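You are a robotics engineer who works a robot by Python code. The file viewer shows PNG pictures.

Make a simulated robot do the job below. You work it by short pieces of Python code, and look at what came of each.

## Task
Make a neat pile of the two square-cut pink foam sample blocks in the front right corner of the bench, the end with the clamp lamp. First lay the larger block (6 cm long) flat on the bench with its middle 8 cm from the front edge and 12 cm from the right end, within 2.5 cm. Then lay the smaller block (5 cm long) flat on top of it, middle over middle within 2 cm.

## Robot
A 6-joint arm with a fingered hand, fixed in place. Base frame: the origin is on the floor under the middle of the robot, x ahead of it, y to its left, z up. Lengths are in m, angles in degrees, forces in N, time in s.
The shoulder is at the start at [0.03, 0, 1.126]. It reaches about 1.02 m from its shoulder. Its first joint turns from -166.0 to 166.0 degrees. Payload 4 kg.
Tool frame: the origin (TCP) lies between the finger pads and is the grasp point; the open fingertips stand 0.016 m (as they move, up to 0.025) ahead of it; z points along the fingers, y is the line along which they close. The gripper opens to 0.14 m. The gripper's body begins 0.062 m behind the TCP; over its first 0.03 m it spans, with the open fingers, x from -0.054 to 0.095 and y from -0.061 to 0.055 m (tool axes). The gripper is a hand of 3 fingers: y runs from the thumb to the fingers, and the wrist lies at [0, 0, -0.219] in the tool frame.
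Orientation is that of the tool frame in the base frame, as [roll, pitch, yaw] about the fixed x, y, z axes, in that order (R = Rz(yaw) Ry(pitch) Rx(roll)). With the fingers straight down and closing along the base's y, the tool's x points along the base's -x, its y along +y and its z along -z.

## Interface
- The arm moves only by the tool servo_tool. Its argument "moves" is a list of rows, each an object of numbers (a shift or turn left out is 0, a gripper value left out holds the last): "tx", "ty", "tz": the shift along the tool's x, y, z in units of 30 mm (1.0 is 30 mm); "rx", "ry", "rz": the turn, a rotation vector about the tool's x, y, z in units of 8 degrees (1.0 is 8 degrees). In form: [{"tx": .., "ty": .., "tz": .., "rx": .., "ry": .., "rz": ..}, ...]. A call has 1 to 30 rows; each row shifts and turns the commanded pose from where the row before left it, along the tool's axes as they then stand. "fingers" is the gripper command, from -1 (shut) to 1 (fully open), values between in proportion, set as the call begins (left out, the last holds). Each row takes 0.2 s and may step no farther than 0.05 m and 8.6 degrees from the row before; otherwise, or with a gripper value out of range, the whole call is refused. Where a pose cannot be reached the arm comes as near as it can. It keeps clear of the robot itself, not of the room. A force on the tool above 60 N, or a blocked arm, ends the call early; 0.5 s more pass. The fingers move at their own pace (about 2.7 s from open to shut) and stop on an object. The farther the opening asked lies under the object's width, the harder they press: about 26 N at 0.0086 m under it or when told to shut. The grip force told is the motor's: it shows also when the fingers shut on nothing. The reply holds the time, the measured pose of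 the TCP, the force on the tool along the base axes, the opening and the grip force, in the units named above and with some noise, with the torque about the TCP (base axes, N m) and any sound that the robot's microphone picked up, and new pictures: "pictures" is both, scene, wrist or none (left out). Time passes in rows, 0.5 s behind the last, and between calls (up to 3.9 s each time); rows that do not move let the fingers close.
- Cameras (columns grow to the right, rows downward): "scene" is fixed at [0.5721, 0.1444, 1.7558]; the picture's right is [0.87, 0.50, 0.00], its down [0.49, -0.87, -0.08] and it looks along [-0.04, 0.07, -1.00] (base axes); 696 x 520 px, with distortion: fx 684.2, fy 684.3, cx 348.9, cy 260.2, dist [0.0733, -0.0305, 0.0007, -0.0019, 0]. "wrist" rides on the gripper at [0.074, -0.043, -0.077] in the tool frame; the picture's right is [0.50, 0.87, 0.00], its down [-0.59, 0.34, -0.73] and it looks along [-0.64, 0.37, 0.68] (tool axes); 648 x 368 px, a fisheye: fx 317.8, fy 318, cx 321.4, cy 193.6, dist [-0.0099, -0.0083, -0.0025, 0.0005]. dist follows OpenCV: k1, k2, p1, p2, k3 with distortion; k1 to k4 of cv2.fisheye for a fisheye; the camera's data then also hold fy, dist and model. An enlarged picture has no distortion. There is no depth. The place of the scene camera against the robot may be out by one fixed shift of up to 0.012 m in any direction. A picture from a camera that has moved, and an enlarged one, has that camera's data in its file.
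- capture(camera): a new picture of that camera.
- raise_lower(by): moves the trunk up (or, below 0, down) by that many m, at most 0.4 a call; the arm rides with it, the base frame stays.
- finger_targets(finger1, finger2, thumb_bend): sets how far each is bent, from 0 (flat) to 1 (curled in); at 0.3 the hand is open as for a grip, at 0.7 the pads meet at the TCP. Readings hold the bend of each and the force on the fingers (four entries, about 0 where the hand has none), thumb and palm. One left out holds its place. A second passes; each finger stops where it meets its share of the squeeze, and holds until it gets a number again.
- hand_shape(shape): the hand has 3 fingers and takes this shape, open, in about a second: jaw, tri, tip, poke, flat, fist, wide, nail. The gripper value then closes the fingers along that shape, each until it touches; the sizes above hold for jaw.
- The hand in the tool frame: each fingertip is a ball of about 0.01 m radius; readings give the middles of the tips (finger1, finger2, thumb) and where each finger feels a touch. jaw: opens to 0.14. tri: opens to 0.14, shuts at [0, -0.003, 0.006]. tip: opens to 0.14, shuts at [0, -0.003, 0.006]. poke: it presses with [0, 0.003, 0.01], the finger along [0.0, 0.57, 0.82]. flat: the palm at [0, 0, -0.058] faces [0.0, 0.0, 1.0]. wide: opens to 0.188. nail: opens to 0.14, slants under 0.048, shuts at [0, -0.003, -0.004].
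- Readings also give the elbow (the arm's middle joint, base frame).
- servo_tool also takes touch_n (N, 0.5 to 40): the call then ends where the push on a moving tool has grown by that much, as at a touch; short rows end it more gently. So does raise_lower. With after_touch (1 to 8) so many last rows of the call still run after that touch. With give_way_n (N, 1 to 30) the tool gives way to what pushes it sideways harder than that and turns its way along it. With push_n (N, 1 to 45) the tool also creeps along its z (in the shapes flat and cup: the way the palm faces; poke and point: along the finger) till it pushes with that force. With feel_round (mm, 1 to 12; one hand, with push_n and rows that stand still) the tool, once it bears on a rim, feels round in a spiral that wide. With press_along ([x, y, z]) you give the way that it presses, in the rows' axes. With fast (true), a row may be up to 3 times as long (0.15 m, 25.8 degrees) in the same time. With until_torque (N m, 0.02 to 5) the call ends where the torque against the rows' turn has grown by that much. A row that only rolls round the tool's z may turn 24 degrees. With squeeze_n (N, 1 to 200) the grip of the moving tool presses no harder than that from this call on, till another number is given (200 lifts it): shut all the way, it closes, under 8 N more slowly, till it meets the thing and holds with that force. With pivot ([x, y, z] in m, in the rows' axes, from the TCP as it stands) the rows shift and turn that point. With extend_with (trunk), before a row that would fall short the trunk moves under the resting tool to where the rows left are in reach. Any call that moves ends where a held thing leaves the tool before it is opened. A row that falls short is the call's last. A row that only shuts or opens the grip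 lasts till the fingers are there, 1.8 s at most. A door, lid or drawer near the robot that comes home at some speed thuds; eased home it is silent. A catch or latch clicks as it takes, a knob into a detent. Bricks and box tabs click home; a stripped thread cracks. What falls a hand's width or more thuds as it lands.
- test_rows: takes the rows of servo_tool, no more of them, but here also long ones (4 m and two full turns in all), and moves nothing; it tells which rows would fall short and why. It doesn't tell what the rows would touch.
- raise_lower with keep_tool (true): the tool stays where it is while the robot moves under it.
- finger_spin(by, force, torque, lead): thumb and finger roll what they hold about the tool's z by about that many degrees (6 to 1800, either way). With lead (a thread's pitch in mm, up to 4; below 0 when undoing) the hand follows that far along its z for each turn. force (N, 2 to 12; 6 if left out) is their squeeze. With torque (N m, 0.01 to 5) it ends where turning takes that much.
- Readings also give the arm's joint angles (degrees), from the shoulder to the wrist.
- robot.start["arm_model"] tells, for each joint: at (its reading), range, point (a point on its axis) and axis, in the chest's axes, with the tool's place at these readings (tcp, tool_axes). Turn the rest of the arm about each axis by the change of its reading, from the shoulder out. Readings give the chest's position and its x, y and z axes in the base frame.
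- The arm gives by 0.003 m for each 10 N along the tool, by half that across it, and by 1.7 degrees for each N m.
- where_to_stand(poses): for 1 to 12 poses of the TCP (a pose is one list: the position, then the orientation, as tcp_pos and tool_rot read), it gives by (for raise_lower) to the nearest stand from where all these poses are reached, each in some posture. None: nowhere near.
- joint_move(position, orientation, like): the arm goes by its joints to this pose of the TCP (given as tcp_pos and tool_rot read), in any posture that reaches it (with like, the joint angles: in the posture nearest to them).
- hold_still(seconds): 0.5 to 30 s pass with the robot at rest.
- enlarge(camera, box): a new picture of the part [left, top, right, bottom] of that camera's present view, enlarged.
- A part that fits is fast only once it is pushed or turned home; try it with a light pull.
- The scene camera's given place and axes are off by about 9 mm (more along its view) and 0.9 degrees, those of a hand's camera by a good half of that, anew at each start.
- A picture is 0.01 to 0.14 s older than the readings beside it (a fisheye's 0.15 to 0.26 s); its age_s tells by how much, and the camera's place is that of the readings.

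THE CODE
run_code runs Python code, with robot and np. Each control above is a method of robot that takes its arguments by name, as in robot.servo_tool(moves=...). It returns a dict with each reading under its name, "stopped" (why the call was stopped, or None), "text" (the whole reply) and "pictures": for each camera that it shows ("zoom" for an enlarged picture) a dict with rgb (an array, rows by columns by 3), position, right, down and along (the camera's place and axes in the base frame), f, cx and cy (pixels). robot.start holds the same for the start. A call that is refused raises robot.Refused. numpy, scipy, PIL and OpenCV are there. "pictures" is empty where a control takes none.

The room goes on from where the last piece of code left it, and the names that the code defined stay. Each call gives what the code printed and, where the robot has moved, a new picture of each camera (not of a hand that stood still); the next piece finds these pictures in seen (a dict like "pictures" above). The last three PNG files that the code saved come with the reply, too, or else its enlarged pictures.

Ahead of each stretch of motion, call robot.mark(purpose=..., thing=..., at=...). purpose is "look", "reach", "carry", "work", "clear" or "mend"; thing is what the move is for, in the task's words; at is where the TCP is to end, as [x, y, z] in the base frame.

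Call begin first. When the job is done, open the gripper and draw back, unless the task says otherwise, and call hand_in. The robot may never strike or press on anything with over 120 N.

Request:
begin()

```text
The code runs in /workdir/runs/start0.
time: 0.0
tcp_pos: [0.2472, 0.4108, 1.0488]
tool_rot: [180.0, 0.0, -180.0]
wrist_force: [-0.2, -0.5, -0.1]
torque: [-0.04, -0.03, 0.0]
gripper_width: 0.1401
grasp_force: 0.0
shape: jaw
bend: [0.3, 0.3, 0.3]
finger forces: [0.1, 0.1, 0.0, 0.0, 0.0, 0.0]
fingertips: [[0.069, 0.0395, 0.0054], [-0.0687, 0.0397, 0.0056], [0.0001, -0.0796, 0.0059]]
joint angles: [-62.1, 16.0, 0.0, 128.1, 0.0, 90.0, -27.9]
elbow: [0.0779, 0.0906, 1.4728]
trunk travel left (down, up): [-0.125, 0.465]
chest position: [0.0001, 0.0005, 1.1256]
chest axes: [[1.0, 0.0004, -0.0001], [-0.0004, 1.0, -0.0002], [0.0001, 0.0002, 1.0]]
at 0 s; pictures: scene, wrist
```

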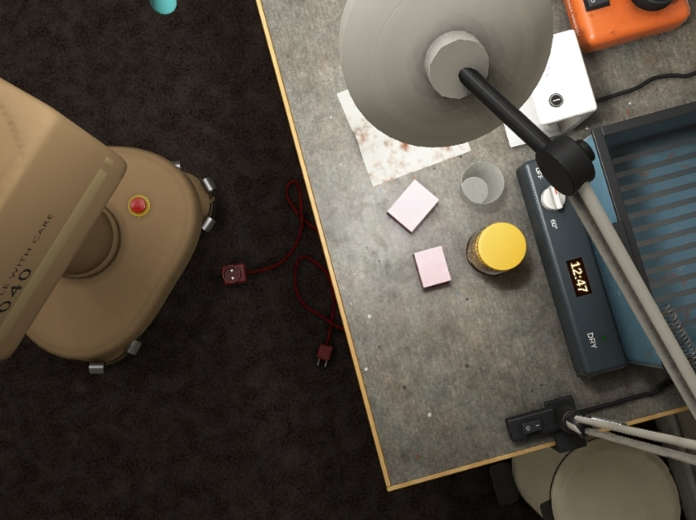

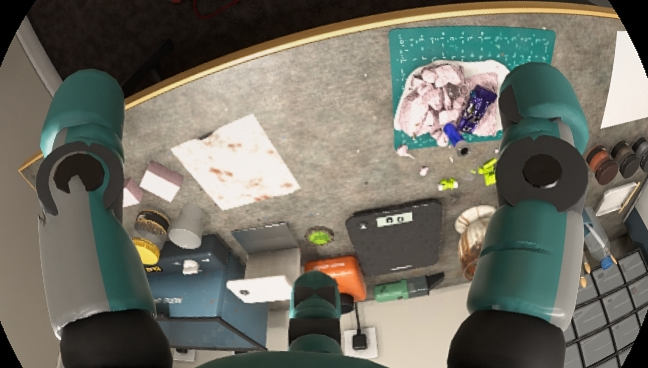

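```python
print(robot.start.keys())
for k,v in robot.start.items():
    if k not in('pictures','text'): print(k,v)
for c,p in robot.start['pictures'].items():
    print(c,{k:v for k,v in p.items() if k!='rgb'})
from PIL import Image
Image.fromarray(robot.start['pictures']['scene']['rgb']).resize((1392,1040),Image.LANCZOS).save('s0.png')
Image.fromarray(robot.start['pictures']['wrist']['rgb']).resize((1296,736),Image.LANCZOS).save('w0.png')
z=robot.enlarge(camera='scene',box=[370,170,490,300])
zz=z['pictures']['zoom']
print({k:v for k,v in zz.items() if k!='rgb'}, zz['rgb'].shape)
Image.fromarray(zz['rgb']).save('z0.png')
```

```text
dict_keys(['stopped', 'text', 'time', 'tcp_pos', 'tool_rot', 'wrist_force', 'torque', 'gripper_width', 'grasp_force', 'shape', 'bend', 'finger forces', 'fingertips', 'joint angles', 'elbow', 'trunk travel left (down, up)', 'chest position', 'chest axes', 'pictures', 'arm_model'])
stopped None
time 0.0
tcp_pos [0.2472, 0.4108, 1.0488]
tool_rot [180.0, 0.0, -180.0]
wrist_force [-0.2, -0.5, -0.1]
torque [-0.04, -0.03, 0.0]
gripper_width 0.1401
grasp_force 0.0
shape jaw
bend [0.3, 0.3, 0.3]
finger forces [0.1, 0.1, 0.0, 0.0, 0.0, 0.0]
fingertips [[0.069, 0.0395, 0.0054], [-0.0687, 0.0397, 0.0056], [0.0001, -0.0796, 0.0059]]
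joint angles [-62.1, 16.0, 0.0, 128.1, 0.0, 90.0, -27.9]
elbow [0.0779, 0.0906, 1.4728]
trunk travel left (down, up) [-0.125, 0.465]
chest position [0.0001, 0.0005, 1.1256]
chest axes [[1.0, 0.0004, -0.0001], [-0.0004, 1.0, -0.0002], [0.0001, 0.0002, 1.0]]
arm_model {'at': [-62.14, 16.01, 0.0, 128.07, -0.01, 90.0, -27.88], 'range': [[-164.0, 164.0], [-52.0, 84.0], [0.0, 0.0], [28.0, 167.0], [-164.0, 164.0], [-115.0, 115.0], [-172.0, 172.0]], 'point': [[0.0299, -0.0002, -0.1654], [0.0299, -0.0002, 0.0002], [0.0439, 0.0264, 0.1052], [0.0768, 0.0885, 0.3501], [0.2004, 0.3224, 0.143], [0.2471, 0.4108, 0.143], [0.2471, 0.4108, 0.078]], 'axis': [[0.0001, 0.0002, -1.0], [0.0, 0.0, 0.0], [0.0, 0.0, 0.0], [0.0, 0.0, 0.0], [0.4673, 0.8841, 0.0002], [-0.8841, 0.4673, -0.0001], [0.0002, 0.0002, -1.0]], 'slides': [False, False, False, False, False, False, False], 'tcp': [0.2472, 0.4108, -0.076], 'tool_axes': [[-1.0, -0.0004, -0.0002], [-0.0004, 1.0, 0.0002], [0.0002, 0.0002, -1.0]]}
scene {'position': array([0.5721, 0.1444, 1.7558]), 'right': array([0.8688, 0.4951, 0.    ]), 'down': array([ 0.4935, -0.8659, -0.0819]), 'along': array([-0.0406,  0.0712, -0.9966]), 'f': 684.2, 'cx': 348.9, 'cy': 260.2, 'fy': 684.3, 'dist': array([ 0.0733, -0.0305,  0.0007, -0.0019,  0.    ]), 'model': 'radial', 'age_s': 0.101}
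wrist {'position': array([0.1738, 0.3691, 1.1243]), 'right': array([-5.015e-01,  8.651e-01, -2.000e-04]), 'down': array([0.5869, 0.3404, 0.7346]), 'along': array([ 0.6356,  0.3682, -0.6786]), 'f': 317.8, 'cx': 321.4, 'cy': 193.6, 'fy': 318.0, 'dist': array([-0.0099, -0.0083, -0.0025,  0.0005]), 'model': 'fisheye', 'age_s': 0.231}
{'position': array([0.5721, 0.1444, 1.7558]), 'right': array([0.8688, 0.4951, 0.    ]), 'down': array([ 0.4935, -0.8659, -0.0819]), 'along': array([-0.0406,  0.0712, -0.9966]), 'f': 2724.3, 'cx': 25.4, 'cy': 358.6, 'age_s': 0.101} (517, 696, 3)
at 0 s; pictures: s0.png, w0.png, z0.png
```

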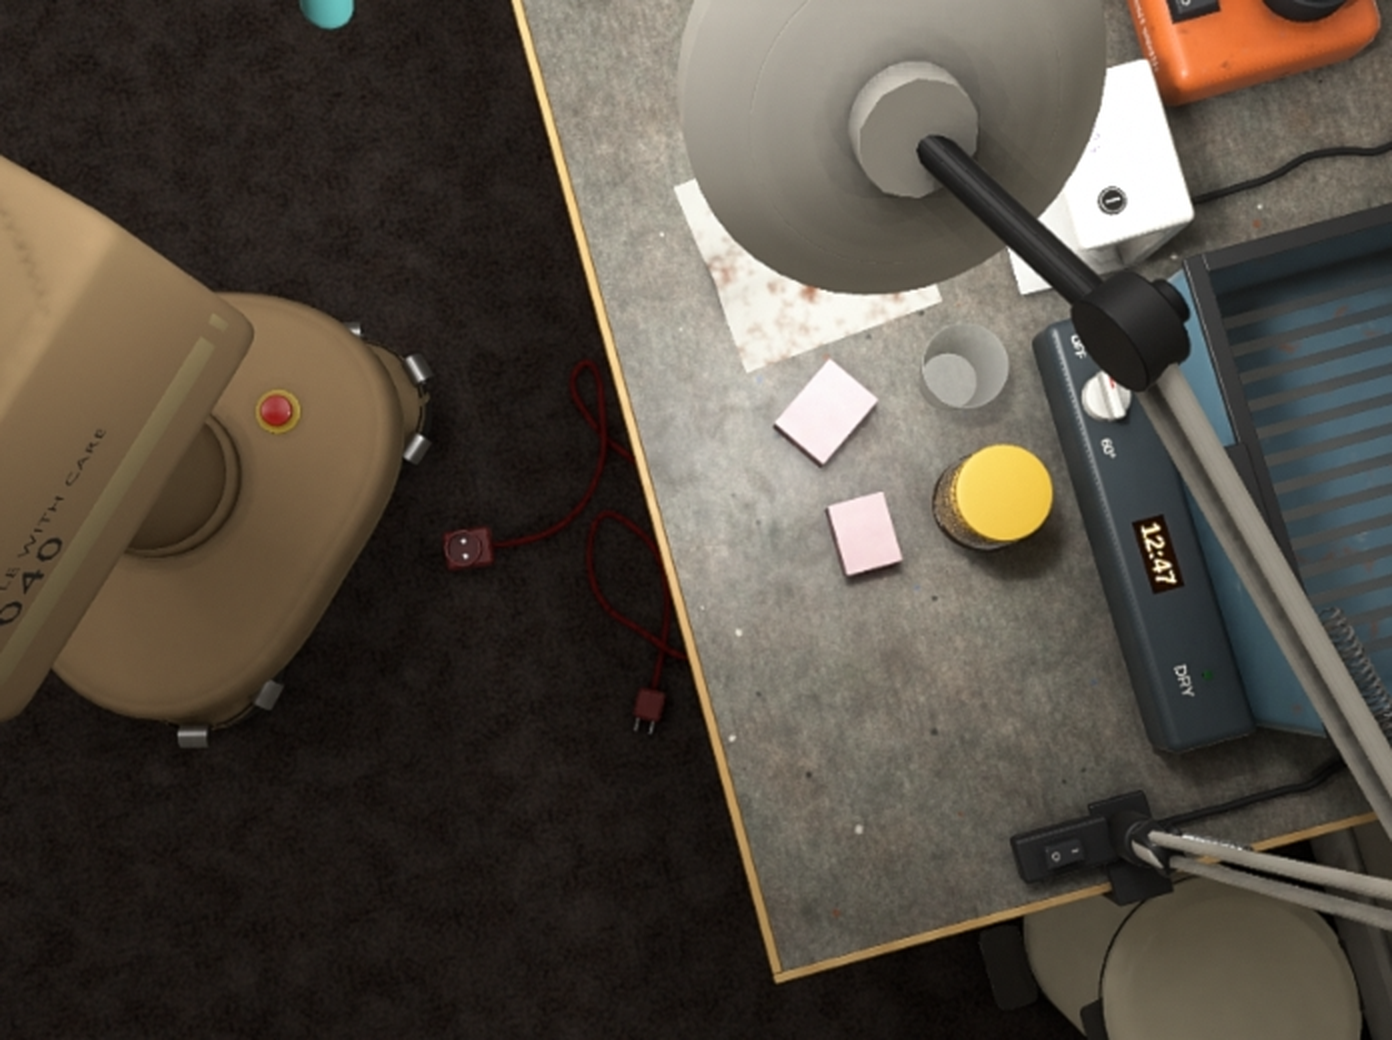

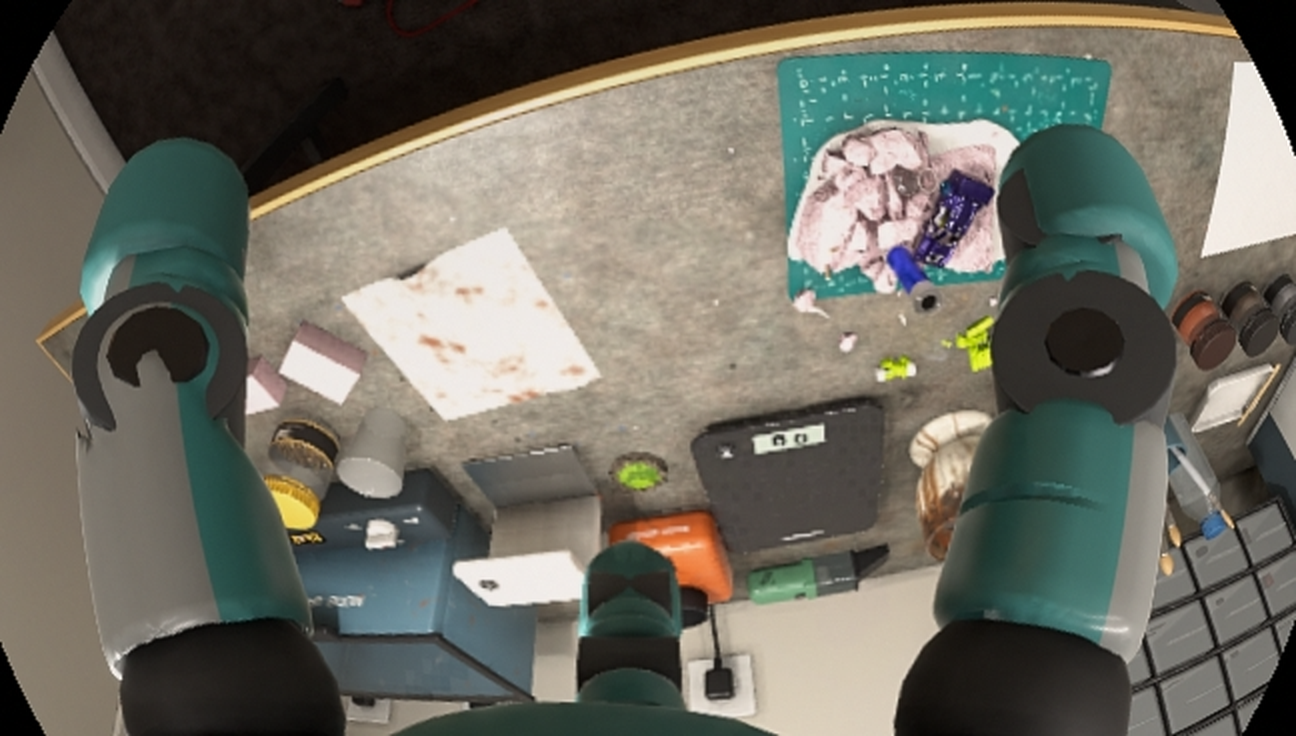

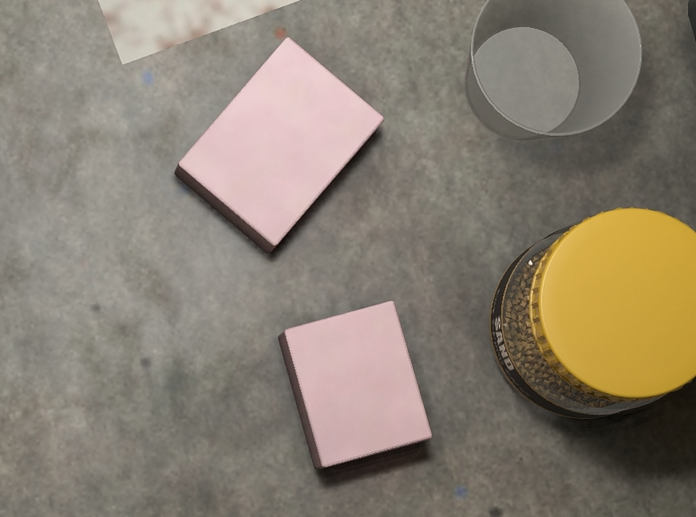

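```python
import cv2
from scipy.spatial.transform import Rotation as Rot
S0=robot.start['pictures']['scene']; W0=robot.start['pictures']['wrist']; Z0=zz
def ray(p,u,v):
    f=p['f']; fy=p.get('fy',f)
    K=np.array([[f,0,p['cx']],[0,fy,p['cy']],[0,0,1.]])
    pt=np.array([[[u,v]]],float)
    m=p.get('model')
    if m=='fisheye':
        x=(u-p['cx'])/f; y=(v-p['cy'])/fy; td=np.hypot(x,y); th=td; k=p['dist']
        for i in range(20):
            th=td/(1+k[0]*th**2+k[1]*th**4+k[2]*th**6+k[3]*th**8)
        d=np.array([x/td*np.sin(th),y/td*np.sin(th),np.cos(th)])
    elif m=='radial':
        x,y=cv2.undistortPoints(pt,K,np.array(p['dist'],float))[0,0]; d=np.array([x,y,1])
    else:
        d=np.array([(u-p['cx'])/f,(v-p['cy'])/fy,1])
    d=d[0]*np.array(p['right'])+d[1]*np.array(p['down'])+d[2]*np.array(p['along'])
    return np.array(p['position'],float),d/np.linalg.norm(d)
def onz(p,u,v,z):
    o,d=ray(p,u,v); return o+d*(z-o[2])/d[2]
def tri(*rs):
    A=np.zeros((3,3));b=np.zeros(3)
    for o,d in rs:
        M=np.eye(3)-np.outer(d,d);A+=M;b+=M@o
    X=np.linalg.solve(A,b)
    return X,[float(np.linalg.norm(np.cross(X-o,d))) for o,d in rs]
def proj(p,X):
    X=np.array(X,float)-np.array(p['position']); c=np.array([X@p['right'],X@p['down'],X@p['along']])
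    f=p['f']; fy=p.get('fy',f); m=p.get('model')
    if m=='fisheye':
        r=np.hypot(c[0],c[1]); th=np.arctan2(r,c[2]);k=p['dist']; td=th*(1+k[0]*th**2+k[1]*th**4+k[2]*th**6+k[3]*th**8)
        return np.array([p['cx']+f*td*c[0]/r,p['cy']+fy*td*c[1]/r])
    x,y=c[0]/c[2],c[1]/c[2]
    if m=='radial':
        k1,k2,p1,p2,k3=p['dist'];r2=x*x+y*y;g=1+k1*r2+k2*r2*r2+k3*r2**3
        x,y=x*g+2*p1*x*y+p2*(r2+2*x*x),y*g+p1*(r2+2*y*y)+2*p2*x*y
    return np.array([p['cx']+f*x,p['cy']+fy*y])
def zoom(cam,box,name):
    z=robot.enlarge(camera=cam,box=box)['pictures']['zoom']; Image.fromarray(z['rgb']).save(name); print(name,z['rgb'].shape,{k:v for k,v in z.items() if k!='rgb'}); return z
ZW1=zoom('wrist',[110,140,230,230],'zw1.png')
ZW2=zoom('wrist',[160,100,320,220],'zw2.png')
ZS2=zoom('scene',[320,70,500,210],'zs2.png')
```

```text
zw1.png (648, 648, 3) {'position': array([0.1738, 0.3691, 1.1243]), 'right': array([-5.015e-01,  8.651e-01, -2.000e-04]), 'down': array([0.5869, 0.3404, 0.7346]), 'along': array([ 0.6356,  0.3682, -0.6786]), 'f': 1282.4, 'cx': 1027.7, 'cy': 366.2, 'age_s': 0.231}
zw2.png (648, 648, 3) {'position': array([0.1738, 0.3691, 1.1243]), 'right': array([-5.015e-01,  8.651e-01, -2.000e-04]), 'down': array([0.5869, 0.3404, 0.7346]), 'along': array([ 0.6356,  0.3682, -0.6786]), 'f': 1127.9, 'cx': 652.9, 'cy': 461.4, 'age_s': 0.231}
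zs2.png (517, 696, 3) {'position': array([0.5721, 0.1444, 1.7558]), 'right': array([0.8688, 0.4951, 0.    ]), 'down': array([ 0.4935, -0.8659, -0.0819]), 'along': array([-0.0406,  0.0712, -0.9966]), 'f': 2542.8, 'cx': 121.4, 'cy': 703.1, 'age_s': 0.101}
at 0 s; pictures: zw1.png, zw2.png, zs2.png
```

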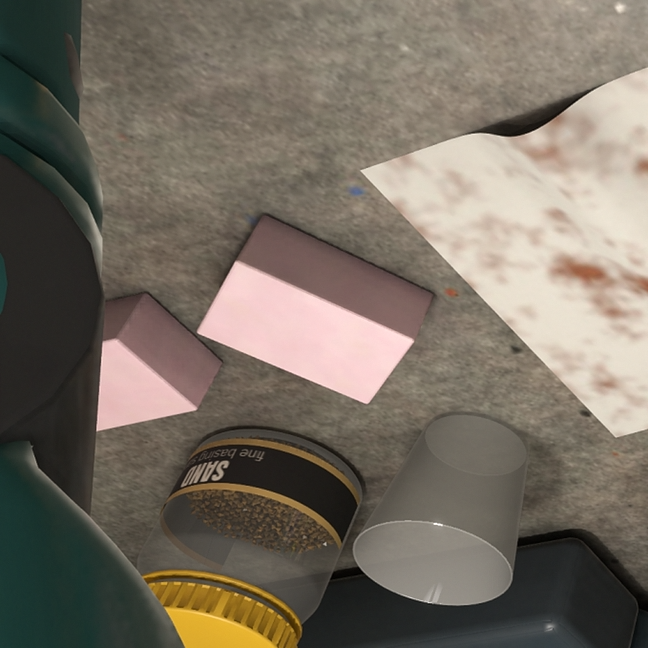

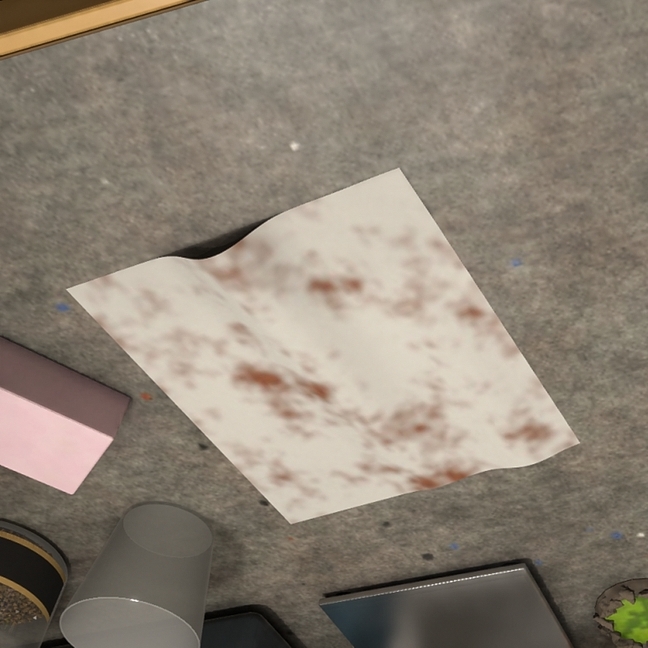

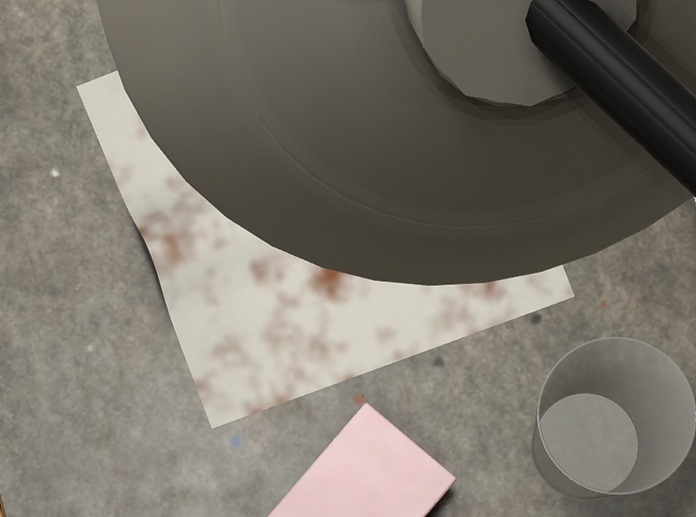

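```python
np.set_printoptions(precision=4,suppress=True)
pairs=[('paper1',ZS2,(212,428),ZW2,(67,290)),('paper2',ZS2,(77,86),ZW2,(400,168)),('paper3',ZS2,(574,296),ZW2,(291,523)),
('white',ZS2,(54,173),ZW2,(294,146)),('blue',ZS2,(235,441),ZW2,(62,307)),('orange',ZS2,(360,398),ZW2,(146,396)),('dark',ZS2,(439,361),ZW2,(203,447)),('dark2',ZS2,(536,318),ZW2,(264,502)),
('A',Z0,(288,38),ZW1,(414,341)),('B',Z0,(383,118),ZW1,(368,404)),('C',Z0,(274,246),ZW1,(197,332)),('D',Z0,(180,164),ZW1,(237,261)),('Db',Z0,(175,173),ZW1,(263,214)),
('a',Z0,(286,331),ZW1,(118,339)),('b',Z0,(393,301),ZW1,(196,410)),('ab',Z0,(279,336),ZW1,(146,293)),
('corner',S0,(389,490),W0,(19,171))]
for n,p,a,q,b in pairs:
    X,e=tri(ray(p,*a),ray(q,*b)); print(n,X,np.round(e,4))
ZS3=zoom('scene',[340,380,520,515],'zs3.png')
ZW3=zoom('wrist',[5,140,65,200],'zw3.png')
```

```text
paper1 [0.5097 0.3177 0.7971] [0.004 0.004]
paper2 [0.3991 0.4064 0.7979] [0.0053 0.0053]
paper3 [0.6058 0.4308 0.7933] [0.005 0.005]
white [0.4083 0.3728 0.7985] [0.0048 0.0048]
blue [0.5198 0.3176 0.7967] [0.0042 0.0042]
orange [0.5532 0.3552 0.7954] [0.0048 0.0048]
dark [0.5727 0.3828 0.7948] [0.0049 0.0049]
dark2 [0.5972 0.4159 0.7935] [0.0051 0.0051]
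A [0.557  0.3499 0.8186] [0.0042 0.0042]
B [0.5995 0.3418 0.8189] [0.004 0.004]
C [0.5882 0.2844 0.8195] [0.0036 0.0036]
D [0.5458 0.2929 0.8194] [0.0039 0.0039]
Db [0.5451 0.2926 0.7974] [0.0042 0.0042]
a [0.6062 0.261  0.819 ] [0.0034 0.0034]
b [0.6333 0.2879 0.8196] [0.0037 0.0037]
ab [0.6056 0.2607 0.7972] [0.0037 0.0037]
corner [ 0.735  -0.032   0.7981] [0.0004 0.0004]
zs3.png (517, 696, 3) {'position': array([0.5721, 0.1444, 1.7558]), 'right': array([0.8688, 0.4951, 0.    ]), 'down': array([ 0.4935, -0.8659, -0.0819]), 'along': array([-0.0406,  0.0712, -0.9966]), 'f': 2657.3, 'cx': 34.5, 'cy': -462.4, 'age_s': 0.101}
zw3.png (648, 648, 3) {'position': array([0.1738, 0.3691, 1.1243]), 'right': array([-0.5015,  0.8651, -0.0002]), 'down': array([0.5869, 0.3404, 0.7346]), 'along': array([ 0.6356,  0.3682, -0.6786]), 'f': 1098.0, 'cx': 1814.3, 'cy': 459.4, 'age_s': 0.231}
at 0 s; pictures: zs3.png, zw3.png
```

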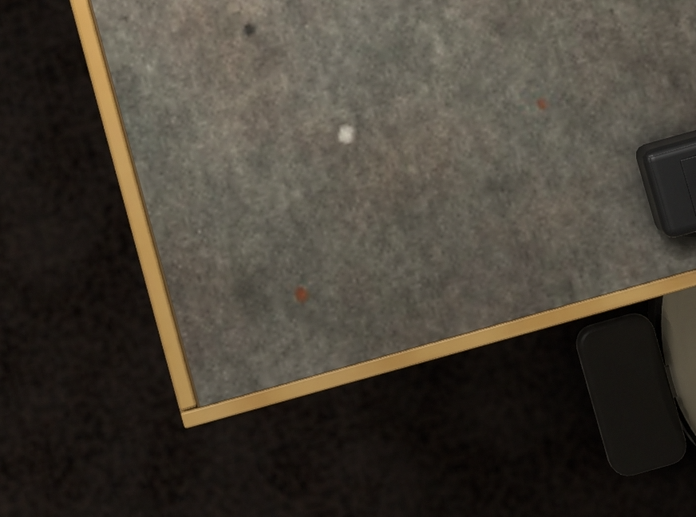

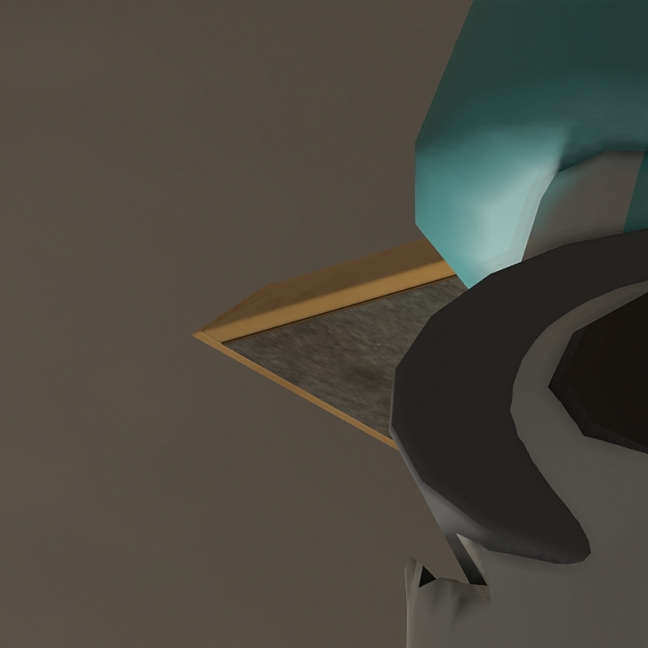

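```python
ZS4=zoom('scene',[560,385,696,487],'zs4.png')
ZS5=zoom('scene',[520,125,660,260],'zs5.png')
ZS6=zoom('scene',[400,140,580,310],'zs6.png')
```

```text
zs4.png (517, 696, 3) {'position': array([0.5721, 0.1444, 1.7558]), 'right': array([0.8688, 0.4951, 0.    ]), 'down': array([ 0.4935, -0.8659, -0.0819]), 'along': array([-0.0406,  0.0712, -0.9966]), 'f': 3496.8, 'cx': -1058.9, 'cy': -626.8, 'age_s': 0.101}
zs5.png (517, 696, 3) {'position': array([0.5721, 0.1444, 1.7558]), 'right': array([0.8688, 0.4951, 0.    ]), 'down': array([ 0.4935, -0.8659, -0.0819]), 'along': array([-0.0406,  0.0712, -0.9966]), 'f': 2636.7, 'cx': -573.0, 'cy': 518.1, 'age_s': 0.101}
zs6.png (517, 696, 3) {'position': array([0.5721, 0.1444, 1.7558]), 'right': array([0.8688, 0.4951, 0.    ]), 'down': array([ 0.4935, -0.8659, -0.0819]), 'along': array([-0.0406,  0.0712, -0.9966]), 'f': 2085.3, 'cx': -79.9, 'cy': 365.5, 'age_s': 0.101}
at 0 s; pictures: zs4.png, zs5.png, zs6.png
```

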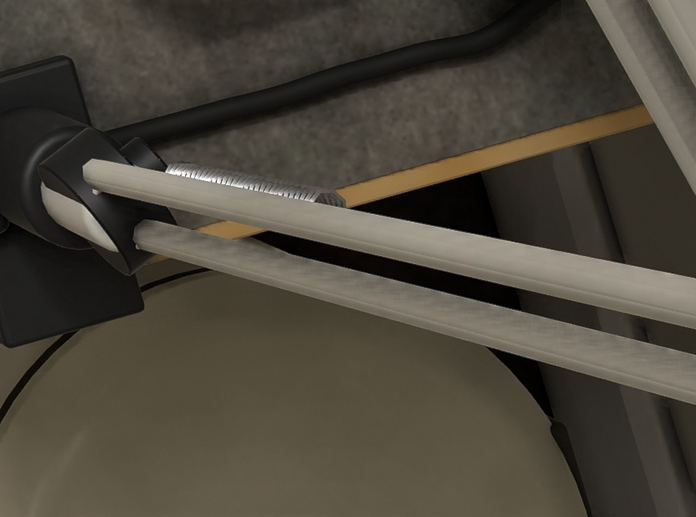

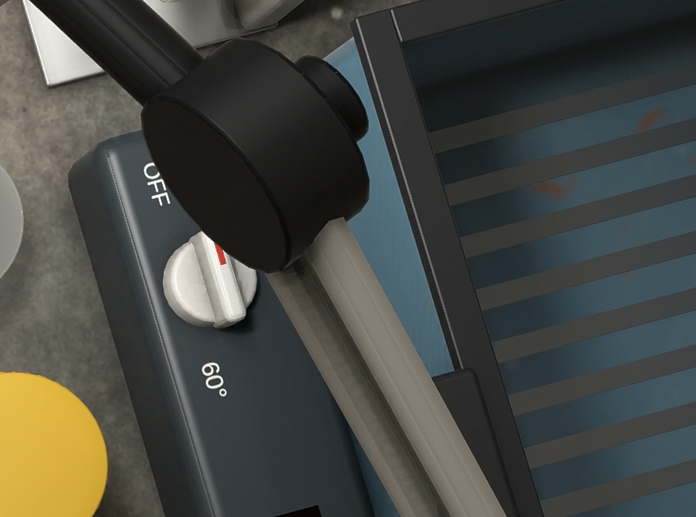

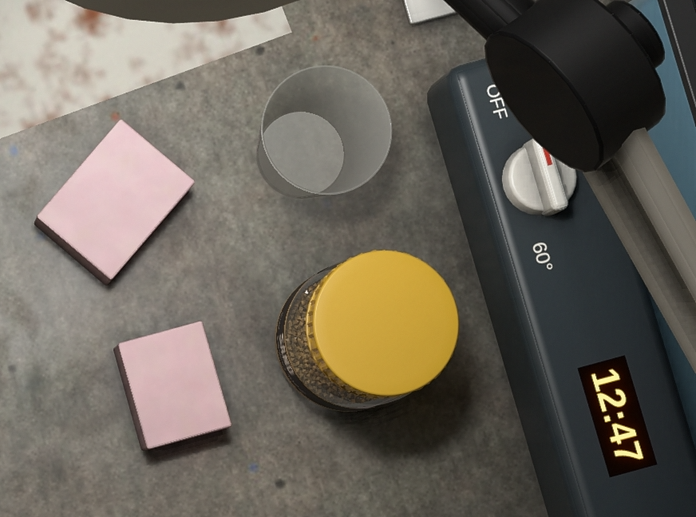

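```python
ZB=0.796
base=onz(S0,568,419,ZB+0.05); print('lamp base',base)
o,d1=ray(ZS5,215,187); o,d2=ray(ZS5,335,100)
n=np.cross(d1,d2); ax=np.cross(n,[0,0,1]); ax/=np.linalg.norm(ax); print('hub axis',ax)
def onplane(p,u,v,P,n):
    o,d=ray(p,u,v); return o+d*((P-o)@n)/(d@n)
for da in(-4,0,4):
    a=Rot.from_euler('z',da,degrees=True).apply(ax)
    print(da,'hub',onplane(ZS5,258,155,base,a),'neck end',onplane(S0,466,75,base,a),'cap',onplane(S0,457,65,base,a),'rim c',onplane(S0,446,42,base,a))
# jar
for n_,a,b in [('cup rim c',(ZS6,326,130),(ZW1,433,563)),('cup bottom c',(ZS6,303,153),(ZW1,476,444)),('jar lid c',(ZS6,388,322),(W0,145.5,254))]:
    print(n_,tri(ray(*a),ray(*b)))
print('shadow',onz(ZS6,405,390,ZB))
# bench edges
C=onz(ZS3,185,427,ZB+0.002); F=onz(S0,256.5,0,ZB+0.002); F2=onz(ZS3,70,0,ZB+.002); Rr=onz(ZS3,696,285,ZB+0.002); R2=onz(ZS4,652,124,ZB+.002)
ef=(F-C)/np.linalg.norm(F-C); er=(R2-C)/np.linalg.norm(R2-C)
print(C,F,F2,Rr,R2,ef,er,np.degrees(np.arccos(ef@er)))
T=C+0.12*ef+0.08*er; print('target',T,proj(S0,T))
big=np.array([onz(Z0,*q,ZB+0.0225) for q in [(288,38),(383,118),(274,246),(180,164)]])
sm=np.array([onz(Z0,*q,ZB+0.0225) for q in [(286,331),(393,301),(431,437),(322,467)]])
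for b in(big,sm):
    print(b,b.mean(0),[ (round(np.linalg.norm(b[(i+1)%4]-b[i]),4),round(np.degrees(np.arctan2(*(b[(i+1)%4]-b[i])[[1,0]])),1)) for i in range(4)])
print(np.degrees(np.arctan2(ef[1],ef[0])),np.degrees(np.arctan2(er[1],er[0])))
```

```text
lamp base [0.8844 0.1708 0.846 ]
hub axis [-0.4145 -0.91    0.    ]
-4 hub [0.6463 0.3    1.3133] neck end [0.5588 0.3475 1.2463] cap [0.5489 0.3529 1.2414] rim c [0.5333 0.3613 1.2486]
0 hub [0.6382 0.2829 1.3618] neck end [0.5607 0.3182 1.3198] cap [0.5523 0.3221 1.3175] rim c [0.5393 0.328  1.3266]
4 hub [0.63   0.2658 1.4104] neck end [0.5625 0.2911 1.3879] cap [0.5555 0.2937 1.3874] rim c [0.5447 0.2977 1.3973]
cup rim c (array([0.638 , 0.3827, 0.8518]), [0.004519918869641141, 0.004519918869641345])
cup bottom c (array([0.6379, 0.3827, 0.7945]), [0.005133683074614825, 0.00513368307461477])
jar lid c (array([0.6997, 0.3205, 0.8716]), [0.001928335404870368, 0.0019283354048704637])
shadow [0.733  0.3139 0.796 ]
[ 0.7346 -0.0339  0.798 ] [0.2328 0.4727 0.798 ] [0.626  0.0754 0.798 ] [0.8675 0.0983 0.798 ] [1.0353 0.2648 0.798 ] [-0.7038  0.7104 -0.    ] [0.7094 0.7048 0.    ] 89.91775605219769
target [0.7069 0.1078 0.798 ] [420.6477 388.379 ]
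[[0.5579 0.3541 0.8185]
 [0.6004 0.3459 0.8185]
 [0.5894 0.288  0.8185]
 [0.547  0.2969 0.8185]] [0.5737 0.3212 0.8185] [(np.float64(0.0433), np.float64(-11.0)), (np.float64(0.0589), np.float64(-100.8)), (np.float64(0.0433), np.float64(168.2)), (np.float64(0.0583), np.float64(79.2))]
[[0.6074 0.2643 0.8185]
 [0.6345 0.2917 0.8185]
 [0.6687 0.257  0.8185]
 [0.6411 0.2294 0.8185]] [0.6379 0.2606 0.8185] [(np.float64(0.0385), np.float64(45.4)), (np.float64(0.0487), np.float64(-45.4)), (np.float64(0.039), np.float64(-135.0)), (np.float64(0.0485), np.float64(134.0))]
134.73180734008503 44.814051287887324
at 0 s; pictures: none, as the robot has not moved
```

```python
from PIL import ImageDraw
rimpx=[(340,30),(345,75),(365,112),(400,138),(440,147),(490,135),(530,100),(550,55),(553,20)]
im=Image.fromarray(W0['rgb']).resize((1296,736)); dr=ImageDraw.Draw(im)
for z,c in[(1.05,'red'),(1.10,'yellow'),(1.15,'lime'),(1.2,'cyan')]:
    P=np.array([onz(S0,*q,z) for q in rimpx]); 
    A=np.c_[2*P[:,:2],np.ones(len(P))]; s=np.linalg.lstsq(A,(P[:,:2]**2).sum(1),rcond=None)[0]; print(z,s[:2],np.sqrt(s[2]+s[:2]@s[:2]))
    for X in P:
        u,v=proj(W0,X)*2; dr.ellipse([u-4,v-4,u+4,v+4],fill=c)
im.save('rim.png')
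print('jar lid',onz(ZS6,388,322,0.872),'cup',onz(ZS6,326,130,0.852),onz(ZS6,303,153,ZB))
def Rpsi(psi):
    y=np.array([np.cos(np.radians(psi)),np.sin(np.radians(psi)),0]); z=np.array([0,0,-1.]); return np.c_[np.cross(y,z),y,z]
def pose(r): return np.array(r['tcp_pos'],float),Rot.from_euler('xyz',r['tool_rot'],degrees=True).as_matrix()
def rows_from(p,R,pts):
    out=[]
    for q,Q in pts:
        t=R.T@(q-p)/0.03; w=Rot.from_matrix(R.T@Q).as_rotvec(degrees=True)/8
        out.append(dict(tx=float(t[0]),ty=float(t[1]),tz=float(t[2]),rx=float(w[0]),ry=float(w[1]),rz=float(w[2]))); p,R=q,Q
    return out
from scipy.special import comb
def bez(ctrl,R0,R1,n,turn=(0,1)):
    ctrl=np.array(ctrl,float); m=len(ctrl)-1; t=np.linspace(0,1,600)
    B=sum(comb(m,i)*((1-t)**(m-i)*t**i)[:,None]*ctrl[i] for i in range(m+1))
    L=np.r_[0,np.cumsum(np.linalg.norm(np.diff(B,axis=0),axis=1))]
    w=Rot.from_matrix(R0.T@R1).as_rotvec(); pts=[]
    for k in range(1,n+1):
        u=k/n; s=0.25*u+0.75*(3*u*u-2*u**3)
        q=np.array([np.interp(s*L[-1],L,B[:,j]) for j in range(3)])
        a=np.clip((s-turn[0])/(turn[1]-turn[0]),0,1)
        pts.append((q,R0@Rot.from_rotvec(w*a).as_matrix()))
    return pts
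def show(r):
    for k in('time','stopped','tcp_pos','tool_rot','wrist_force','gripper_width','grasp_force','bend','finger forces','fingertips','joint angles','elbow','chest position'): print(k,r.get(k))
p,R=pose(robot.start)
W1=np.array([0.48,0.318,0.865])
pts=bez([p,[0.29,0.385,0.93],[0.35,0.345,0.865],W1],R,Rpsi(79),12)
for q,_ in pts: print(q)
rows=rows_from(p,R,pts)
print(robot.test_rows(moves=rows)['text'])
```

```text
1.05 [0.5162 0.4469] 0.11247070360992026
1.1 [0.5201 0.4255] 0.10450309921703889
1.15 [0.5241 0.4041] 0.0965354948241591
1.2 [0.5281 0.3826] 0.08856789043127504
jar lid [0.7001 0.3224 0.872 ] cup [0.6387 0.3873 0.852 ] [0.6388 0.3875 0.796 ]
[0.2513 0.4083 1.0379]
[0.2587 0.4038 1.0191]
[0.2699 0.3971 0.9948]
[0.2851 0.3882 0.967 ]
[0.3052 0.3773 0.9387]
[0.3303 0.3651 0.9129]
[0.3598 0.3527 0.8922]
[0.3913 0.3414 0.8782]
[0.4218 0.3321 0.8701]
[0.4483 0.3252 0.8664]
[0.4683 0.3205 0.8652]
[0.48  0.318 0.865]
would fall short: row 1, 2, 3, 4, 5, 6, 7, 8, 9, 10, 11, 12 (row 1: the arm would meet the robot's body; short by 0.006 m and 0.0 degrees; another posture of the arm reaches the last pose; with extend_with the robot looks for a place from which the rows are in reach)
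fingertips at the last pose, as now bent (base frame): [[0.42, 0.371, 0.86], [0.556, 0.344, 0.86], [0.465, 0.24, 0.86]]
at 0 s; pictures: scene, wrist, rim.png
```

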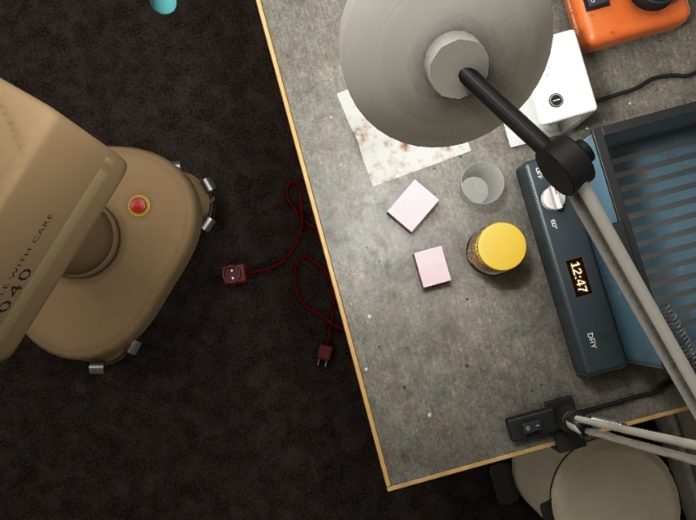

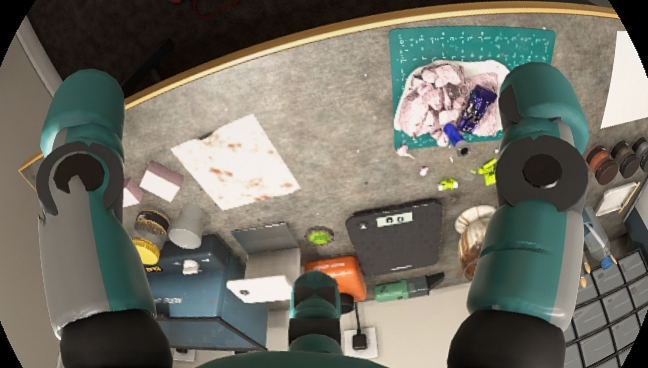

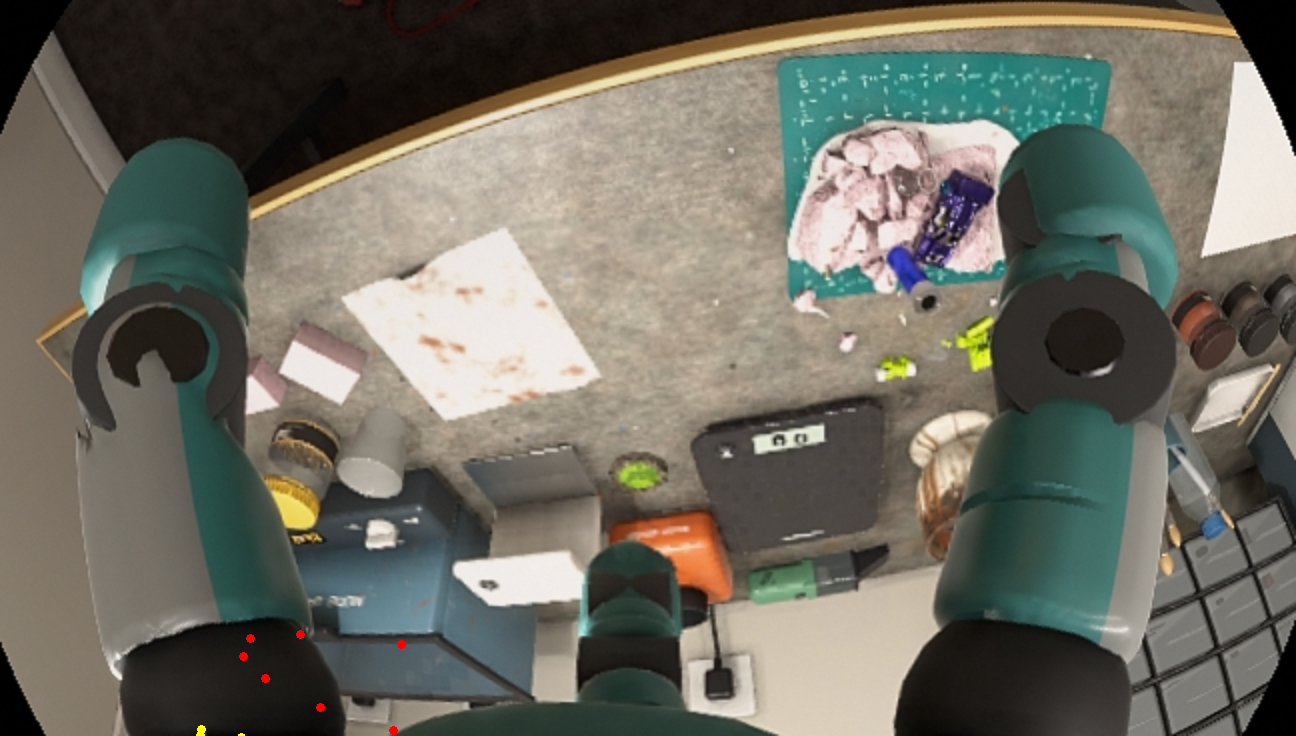

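```python
def tst(pts,p0=None,R0=None):
    if p0 is None: p0,R0=p,R
    r=robot.test_rows(moves=rows_from(p0,R0,pts)); return r['text'].split('\n')[0]
for d in [(0,0,-0.02),(0,0,0.02),(0.02,0,0),(-0.02,0,0),(0,0.02,0),(0,-0.02,0),(0.03,0.03,-0.02)]:
    print(d,tst([(p+np.array(d),R)]))
print('turn',tst([(p,Rpsi(85))]),tst([(p,Rpsi(95))]))
print('W1',tst([(W1,Rpsi(79))]))
def P6(q,psi): return list(map(float,q))+list(map(float,Rot.from_matrix(Rpsi(psi)).as_euler('xyz',degrees=True)))
r=robot.where_to_stand(poses=[P6(W1,79),P6([0.573,0.318,0.824],79),P6([0.707,0.108,0.824],134.7),P6([0.638,0.26,0.824],134.6),P6([0.707,0.108,0.88],134.7)])
print(r['text'])
```

```text
(0, 0, -0.02) would fall short: row 1 (row 1: the arm would meet the robot's body; short by 0.012 m and 0.0 degrees; another posture of the arm reaches the last pose; with extend_with the robot looks for a place from which the rows are in reach)
(0, 0, 0.02) every row is in reach
(0.02, 0, 0) would fall short: row 1 (row 1: the arm would meet the robot's body; short by 0.012 m and 0.0 degrees; the last pose is in reach with the trunk moved by -0.05 m; with extend_with the robot looks for a place from which the rows are in reach)
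(-0.02, 0, 0) every row is in reach
(0, 0.02, 0) every row is in reach
(0, -0.02, 0) every row is in reach
(0.03, 0.03, -0.02) every row is in reach
turn every row is in reach every row is in reach
W1 would fall short: row 1 (row 1: the arm would meet the robot's body; short by 0.304 m and 10.0 degrees; another posture of the arm reaches the last pose; with extend_with the robot looks for a place from which the rows are in reach)
by: 0.0
at 0 s; pictures: scene, wrist
```

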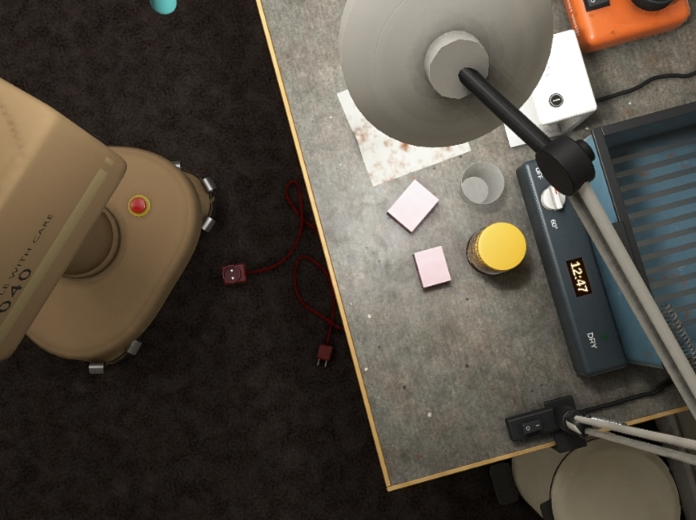

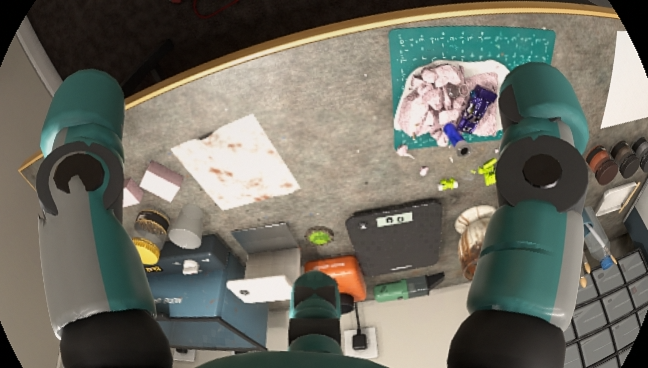

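```python
import re,time
er_=np.array([0.4673,0.8841,0]); et_=np.array([0.8841,-0.4673,0])
def sh(t):
    if 'every row' in t: return '  ok '
    m=re.search(r'short by ([\d.]+)',t); return ('B' if 'body' in t else 'x')+m.group(1)[1:] if m else t
t0=time.time()
for dt in(0,0.03):
    print('tangential',dt)
    for dz in(0.02,0,-0.01,-0.02,-0.05,-0.1,-0.18):
        print('%6.2f'%dz,[sh(tst([(p+er_*dr_+et_*dt+np.array([0,0,dz]),R)])) for dr_ in(-0.02,0,0.01,0.02,0.04,0.08,0.15)])
print(time.time()-t0)
```

```text
tangential 0
  0.02 ['  ok ', '  ok ', '  ok ', '  ok ', '  ok ', 'B.075', 'B.144']
  0.00 ['  ok ', '  ok ', 'B.004', 'B.014', 'B.034', 'B.074', '  ok ']
 -0.01 ['  ok ', '  ok ', 'B.01', '  ok ', '  ok ', '  ok ', 'B.144']
 -0.02 ['  ok ', 'B.012', '  ok ', '  ok ', '  ok ', '  ok ', 'B.145']
 -0.05 ['B.037', 'B.042', 'B.044', 'B.048', '  ok ', '  ok ', '  ok ']
 -0.10 ['  ok ', 'B.092', 'B.093', '  ok ', '  ok ', '  ok ', '  ok ']
 -0.18 ['B.171', 'B.171', 'B.173', 'B.174', '  ok ', '  ok ', '  ok ']
tangential 0.03
  0.02 ['  ok ', '  ok ', '  ok ', 'B.026', 'B.045', 'B.081', 'B.148']
  0.00 ['  ok ', 'B.013', 'B.022', 'B.03', 'B.045', 'B.08', 'B.147']
 -0.01 ['  ok ', 'B.022', 'B.026', 'B.033', 'B.046', 'B.08', 'B.148']
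 -0.02 ['B.004', 'B.028', 'B.033', 'B.036', 'B.049', 'B.083', 'B.149']
 -0.05 ['B.05', 'B.052', 'B.054', 'B.056', '  ok ', '  ok ', '  ok ']
 -0.10 ['B.097', 'B.097', 'B.099', 'B.1', '  ok ', '  ok ', '  ok ']
 -0.18 ['B.175', 'B.175', 'B.175', 'B.177', 'B.18', '  ok ', '  ok ']
8.372752904891968
at 0 s; pictures: scene, wrist
```

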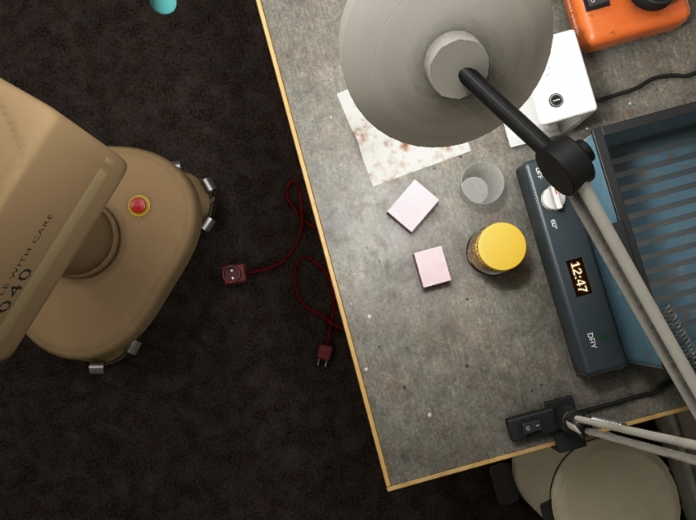

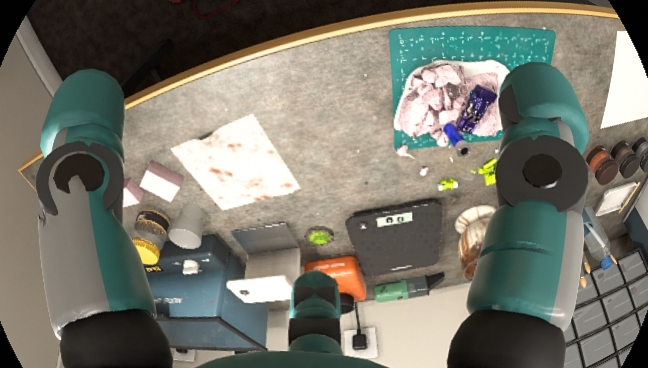

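```python
for a in(0.03,0.05,0.07):
  for b in(0.06,0.09,0.12):
    for tg in (0,0.02):
      for n in (10,12):
        c1=p+er_*a+et_*tg+np.array([0,0,-b])
        pts=bez([p,c1,[0.35,0.36,0.865],W1],R,Rpsi(79),n)
        t=tst(pts); print(a,b,tg,n,t[:110])
```

```text
0.03 0.06 0 10 would fall short: row 1 (row 1: the arm would meet the robot's body; short by 0.01 m and 0.0 degrees; another 
0.03 0.06 0 12 every row is in reach
0.03 0.06 0.02 10 would fall short: row 1 (row 1: the arm would meet the robot's body; short by 0.01 m and 0.0 degrees; another 
0.03 0.06 0.02 12 every row is in reach
0.03 0.09 0 10 would fall short: row 1 (row 1: the arm would meet the robot's body; short by 0.01 m and 0.0 degrees; another 
0.03 0.09 0 12 every row is in reach
0.03 0.09 0.02 10 would fall short: row 1 (row 1: the arm would meet the robot's body; short by 0.009 m and 0.0 degrees; another
0.03 0.09 0.02 12 every row is in reach
0.03 0.12 0 10 would fall short: row 1 (row 1: the arm would meet the robot's body; short by 0.01 m and 0.0 degrees; another 
0.03 0.12 0 12 every row is in reach
0.03 0.12 0.02 10 would fall short: row 1 (row 1: the arm would meet the robot's body; short by 0.01 m and 0.0 degrees; another 
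0.03 0.12 0.02 12 every row is in reach
0.05 0.06 0 10 would fall short: row 1 (row 1: the arm would meet the robot's body; short by 0.01 m and 0.0 degrees; another 
0.05 0.06 0 12 every row is in reach
0.05 0.06 0.02 10 would fall short: row 1 (row 1: the arm would meet the robot's body; short by 0.01 m and 0.0 degrees; another 
0.05 0.06 0.02 12 every row is in reach
0.05 0.09 0 10 would fall short: row 1 (row 1: the arm would meet the robot's body; short by 0.011 m and 0.0 degrees; another
0.05 0.09 0 12 every row is in reach
0.05 0.09 0.02 10 would fall short: row 1 (row 1: the arm would meet the robot's body; short by 0.01 m and 0.0 degrees; another 
0.05 0.09 0.02 12 every row is in reach
0.05 0.12 0 10 would fall short: row 1 (row 1: the arm would meet the robot's body; short by 0.011 m and 0.0 degrees; another
0.05 0.12 0 12 every row is in reach
0.05 0.12 0.02 10 would fall short: row 1 (row 1: the arm would meet the robot's body; short by 0.011 m and 0.0 degrees; another
0.05 0.12 0.02 12 every row is in reach
0.07 0.06 0 10 would fall short: row 1 (row 1: the arm would meet the robot's body; short by 0.011 m and 0.0 degrees; another
0.07 0.06 0 12 every row is in reach
0.07 0.06 0.02 10 would fall short: row 1 (row 1: the arm would meet the robot's body; short by 0.01 m and 0.0 degrees; another 
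0.07 0.06 0.02 12 every row is in reach
0.07 0.09 0 10 would fall short: row 1 (row 1: the arm would meet the robot's body; short by 0.011 m and 0.0 degrees; another
0.07 0.09 0 12 every row is in reach
0.07 0.09 0.02 10 would fall short: row 1 (row 1: the arm would meet the robot's body; short by 0.011 m and 0.0 degrees; another
0.07 0.09 0.02 12 every row is in reach
0.07 0.12 0 10 would fall short: row 1 (row 1: the arm would meet the robot's body; short by 0.011 m and 0.0 degrees; another
0.07 0.12 0 12 would fall short: row 1 (row 1: the arm would meet the robot's body; short by 0.007 m and 0.0 degrees; another
0.07 0.12 0.02 10 would fall short: row 1 (row 1: the arm would meet the robot's body; short by 0.011 m and 0.0 degrees; another
0.07 0.12 0.02 12 every row is in reach
at 0 s; pictures: scene, wrist
```

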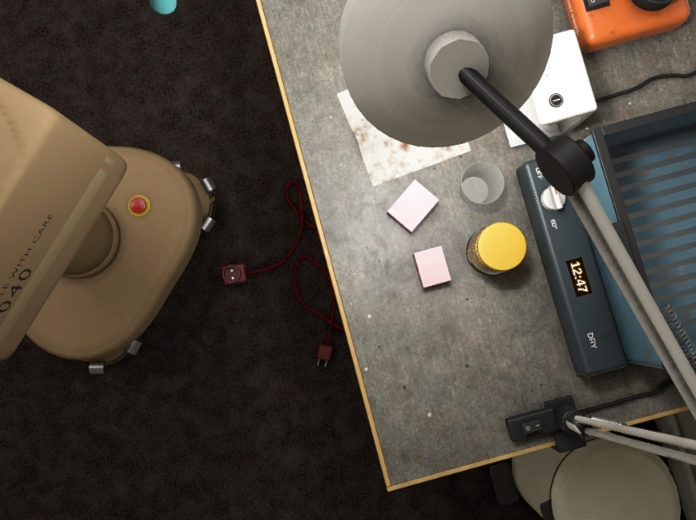

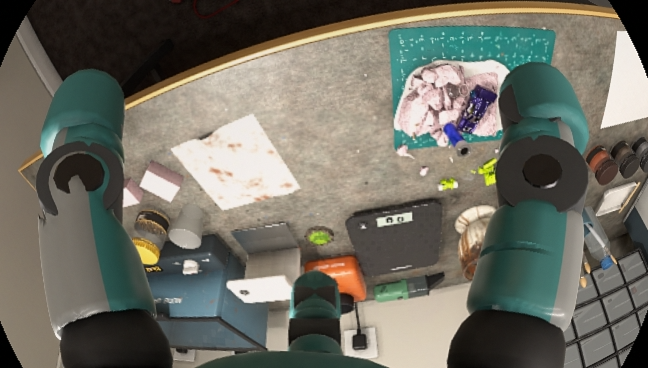

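```python
c1=p+er_*0.03+et_*0.02+np.array([0,0,-0.12])
pts=bez([p,c1,[0.35,0.36,0.865],W1],R,Rpsi(79),12)
for q,_ in pts: print(q, round(np.hypot(q[0]-.528,q[1]-.383)-0.089,3), round(1.2-q[2]-0.219,3))
assert 'every row' in tst(pts)
robot.mark(purpose='reach',thing='larger pink foam block',at=[0.573,0.318,0.824])
r=robot.servo_tool(moves=rows_from(p,R,pts),fingers=0.05)
print(r['text'])
```

```text
[0.2505 0.4122 1.0371] 0.19 -0.056
[0.257  0.4135 1.0171] 0.184 -0.036
[0.2676 0.4126 0.991 ] 0.173 -0.01
[0.2833 0.4077 0.9618] 0.157 0.019
[0.3047 0.398  0.9331] 0.135 0.048
[0.3313 0.3842 0.9083] 0.108 0.073
[0.3614 0.3684 0.8895] 0.078 0.091
[0.3927 0.3529 0.877 ] 0.05 0.104
[0.4226 0.3395 0.8698] 0.025 0.111
[0.4486 0.329  0.8663] 0.007 0.115
[0.4684 0.3219 0.8652] -0.004 0.116
[0.48  0.318 0.865] -0.008 0.116
time: 0.7
tcp_pos: [0.2483, 0.4105, 1.044]
tool_rot: [180.0, 0.0, -180.0]
wrist_force: [-0.5, 0.1, 0.0]
torque: [-0.01, -0.01, -0.03]
gripper_width: 0.1144
grasp_force: 0.0
shape: jaw
bend: [0.37, 0.37, 0.38]
finger forces: [0.0, 0.0, 0.0, 0.1, 0.0, 0.1]
fingertips: [[0.0581, 0.0333, 0.0067], [-0.0576, 0.0341, 0.0063], [-0.0003, -0.0667, 0.0058]]
joint angles: [-62.0, 16.6, 0.0, 128.8, 0.0, 90.0, -28.1]
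elbow: [0.0801, 0.0938, 1.4757]
out of reach, approached as far as the arm can: row 1 (row 1: the arm would meet the robot's body; short by 0.007 m and 0.0 degrees)
joints allow a turn about the tool's z of: [200.0, -140.0]
trunk travel left (down, up): [-0.125, 0.465]
chest position: [0.0001, 0.0004, 1.1256]
chest axes: [[1.0, -0.0001, -0.0001], [0.0001, 1.0, -0.0001], [0.0001, 0.0001, 1.0]]
at 1 s; pictures: scene, wrist
```

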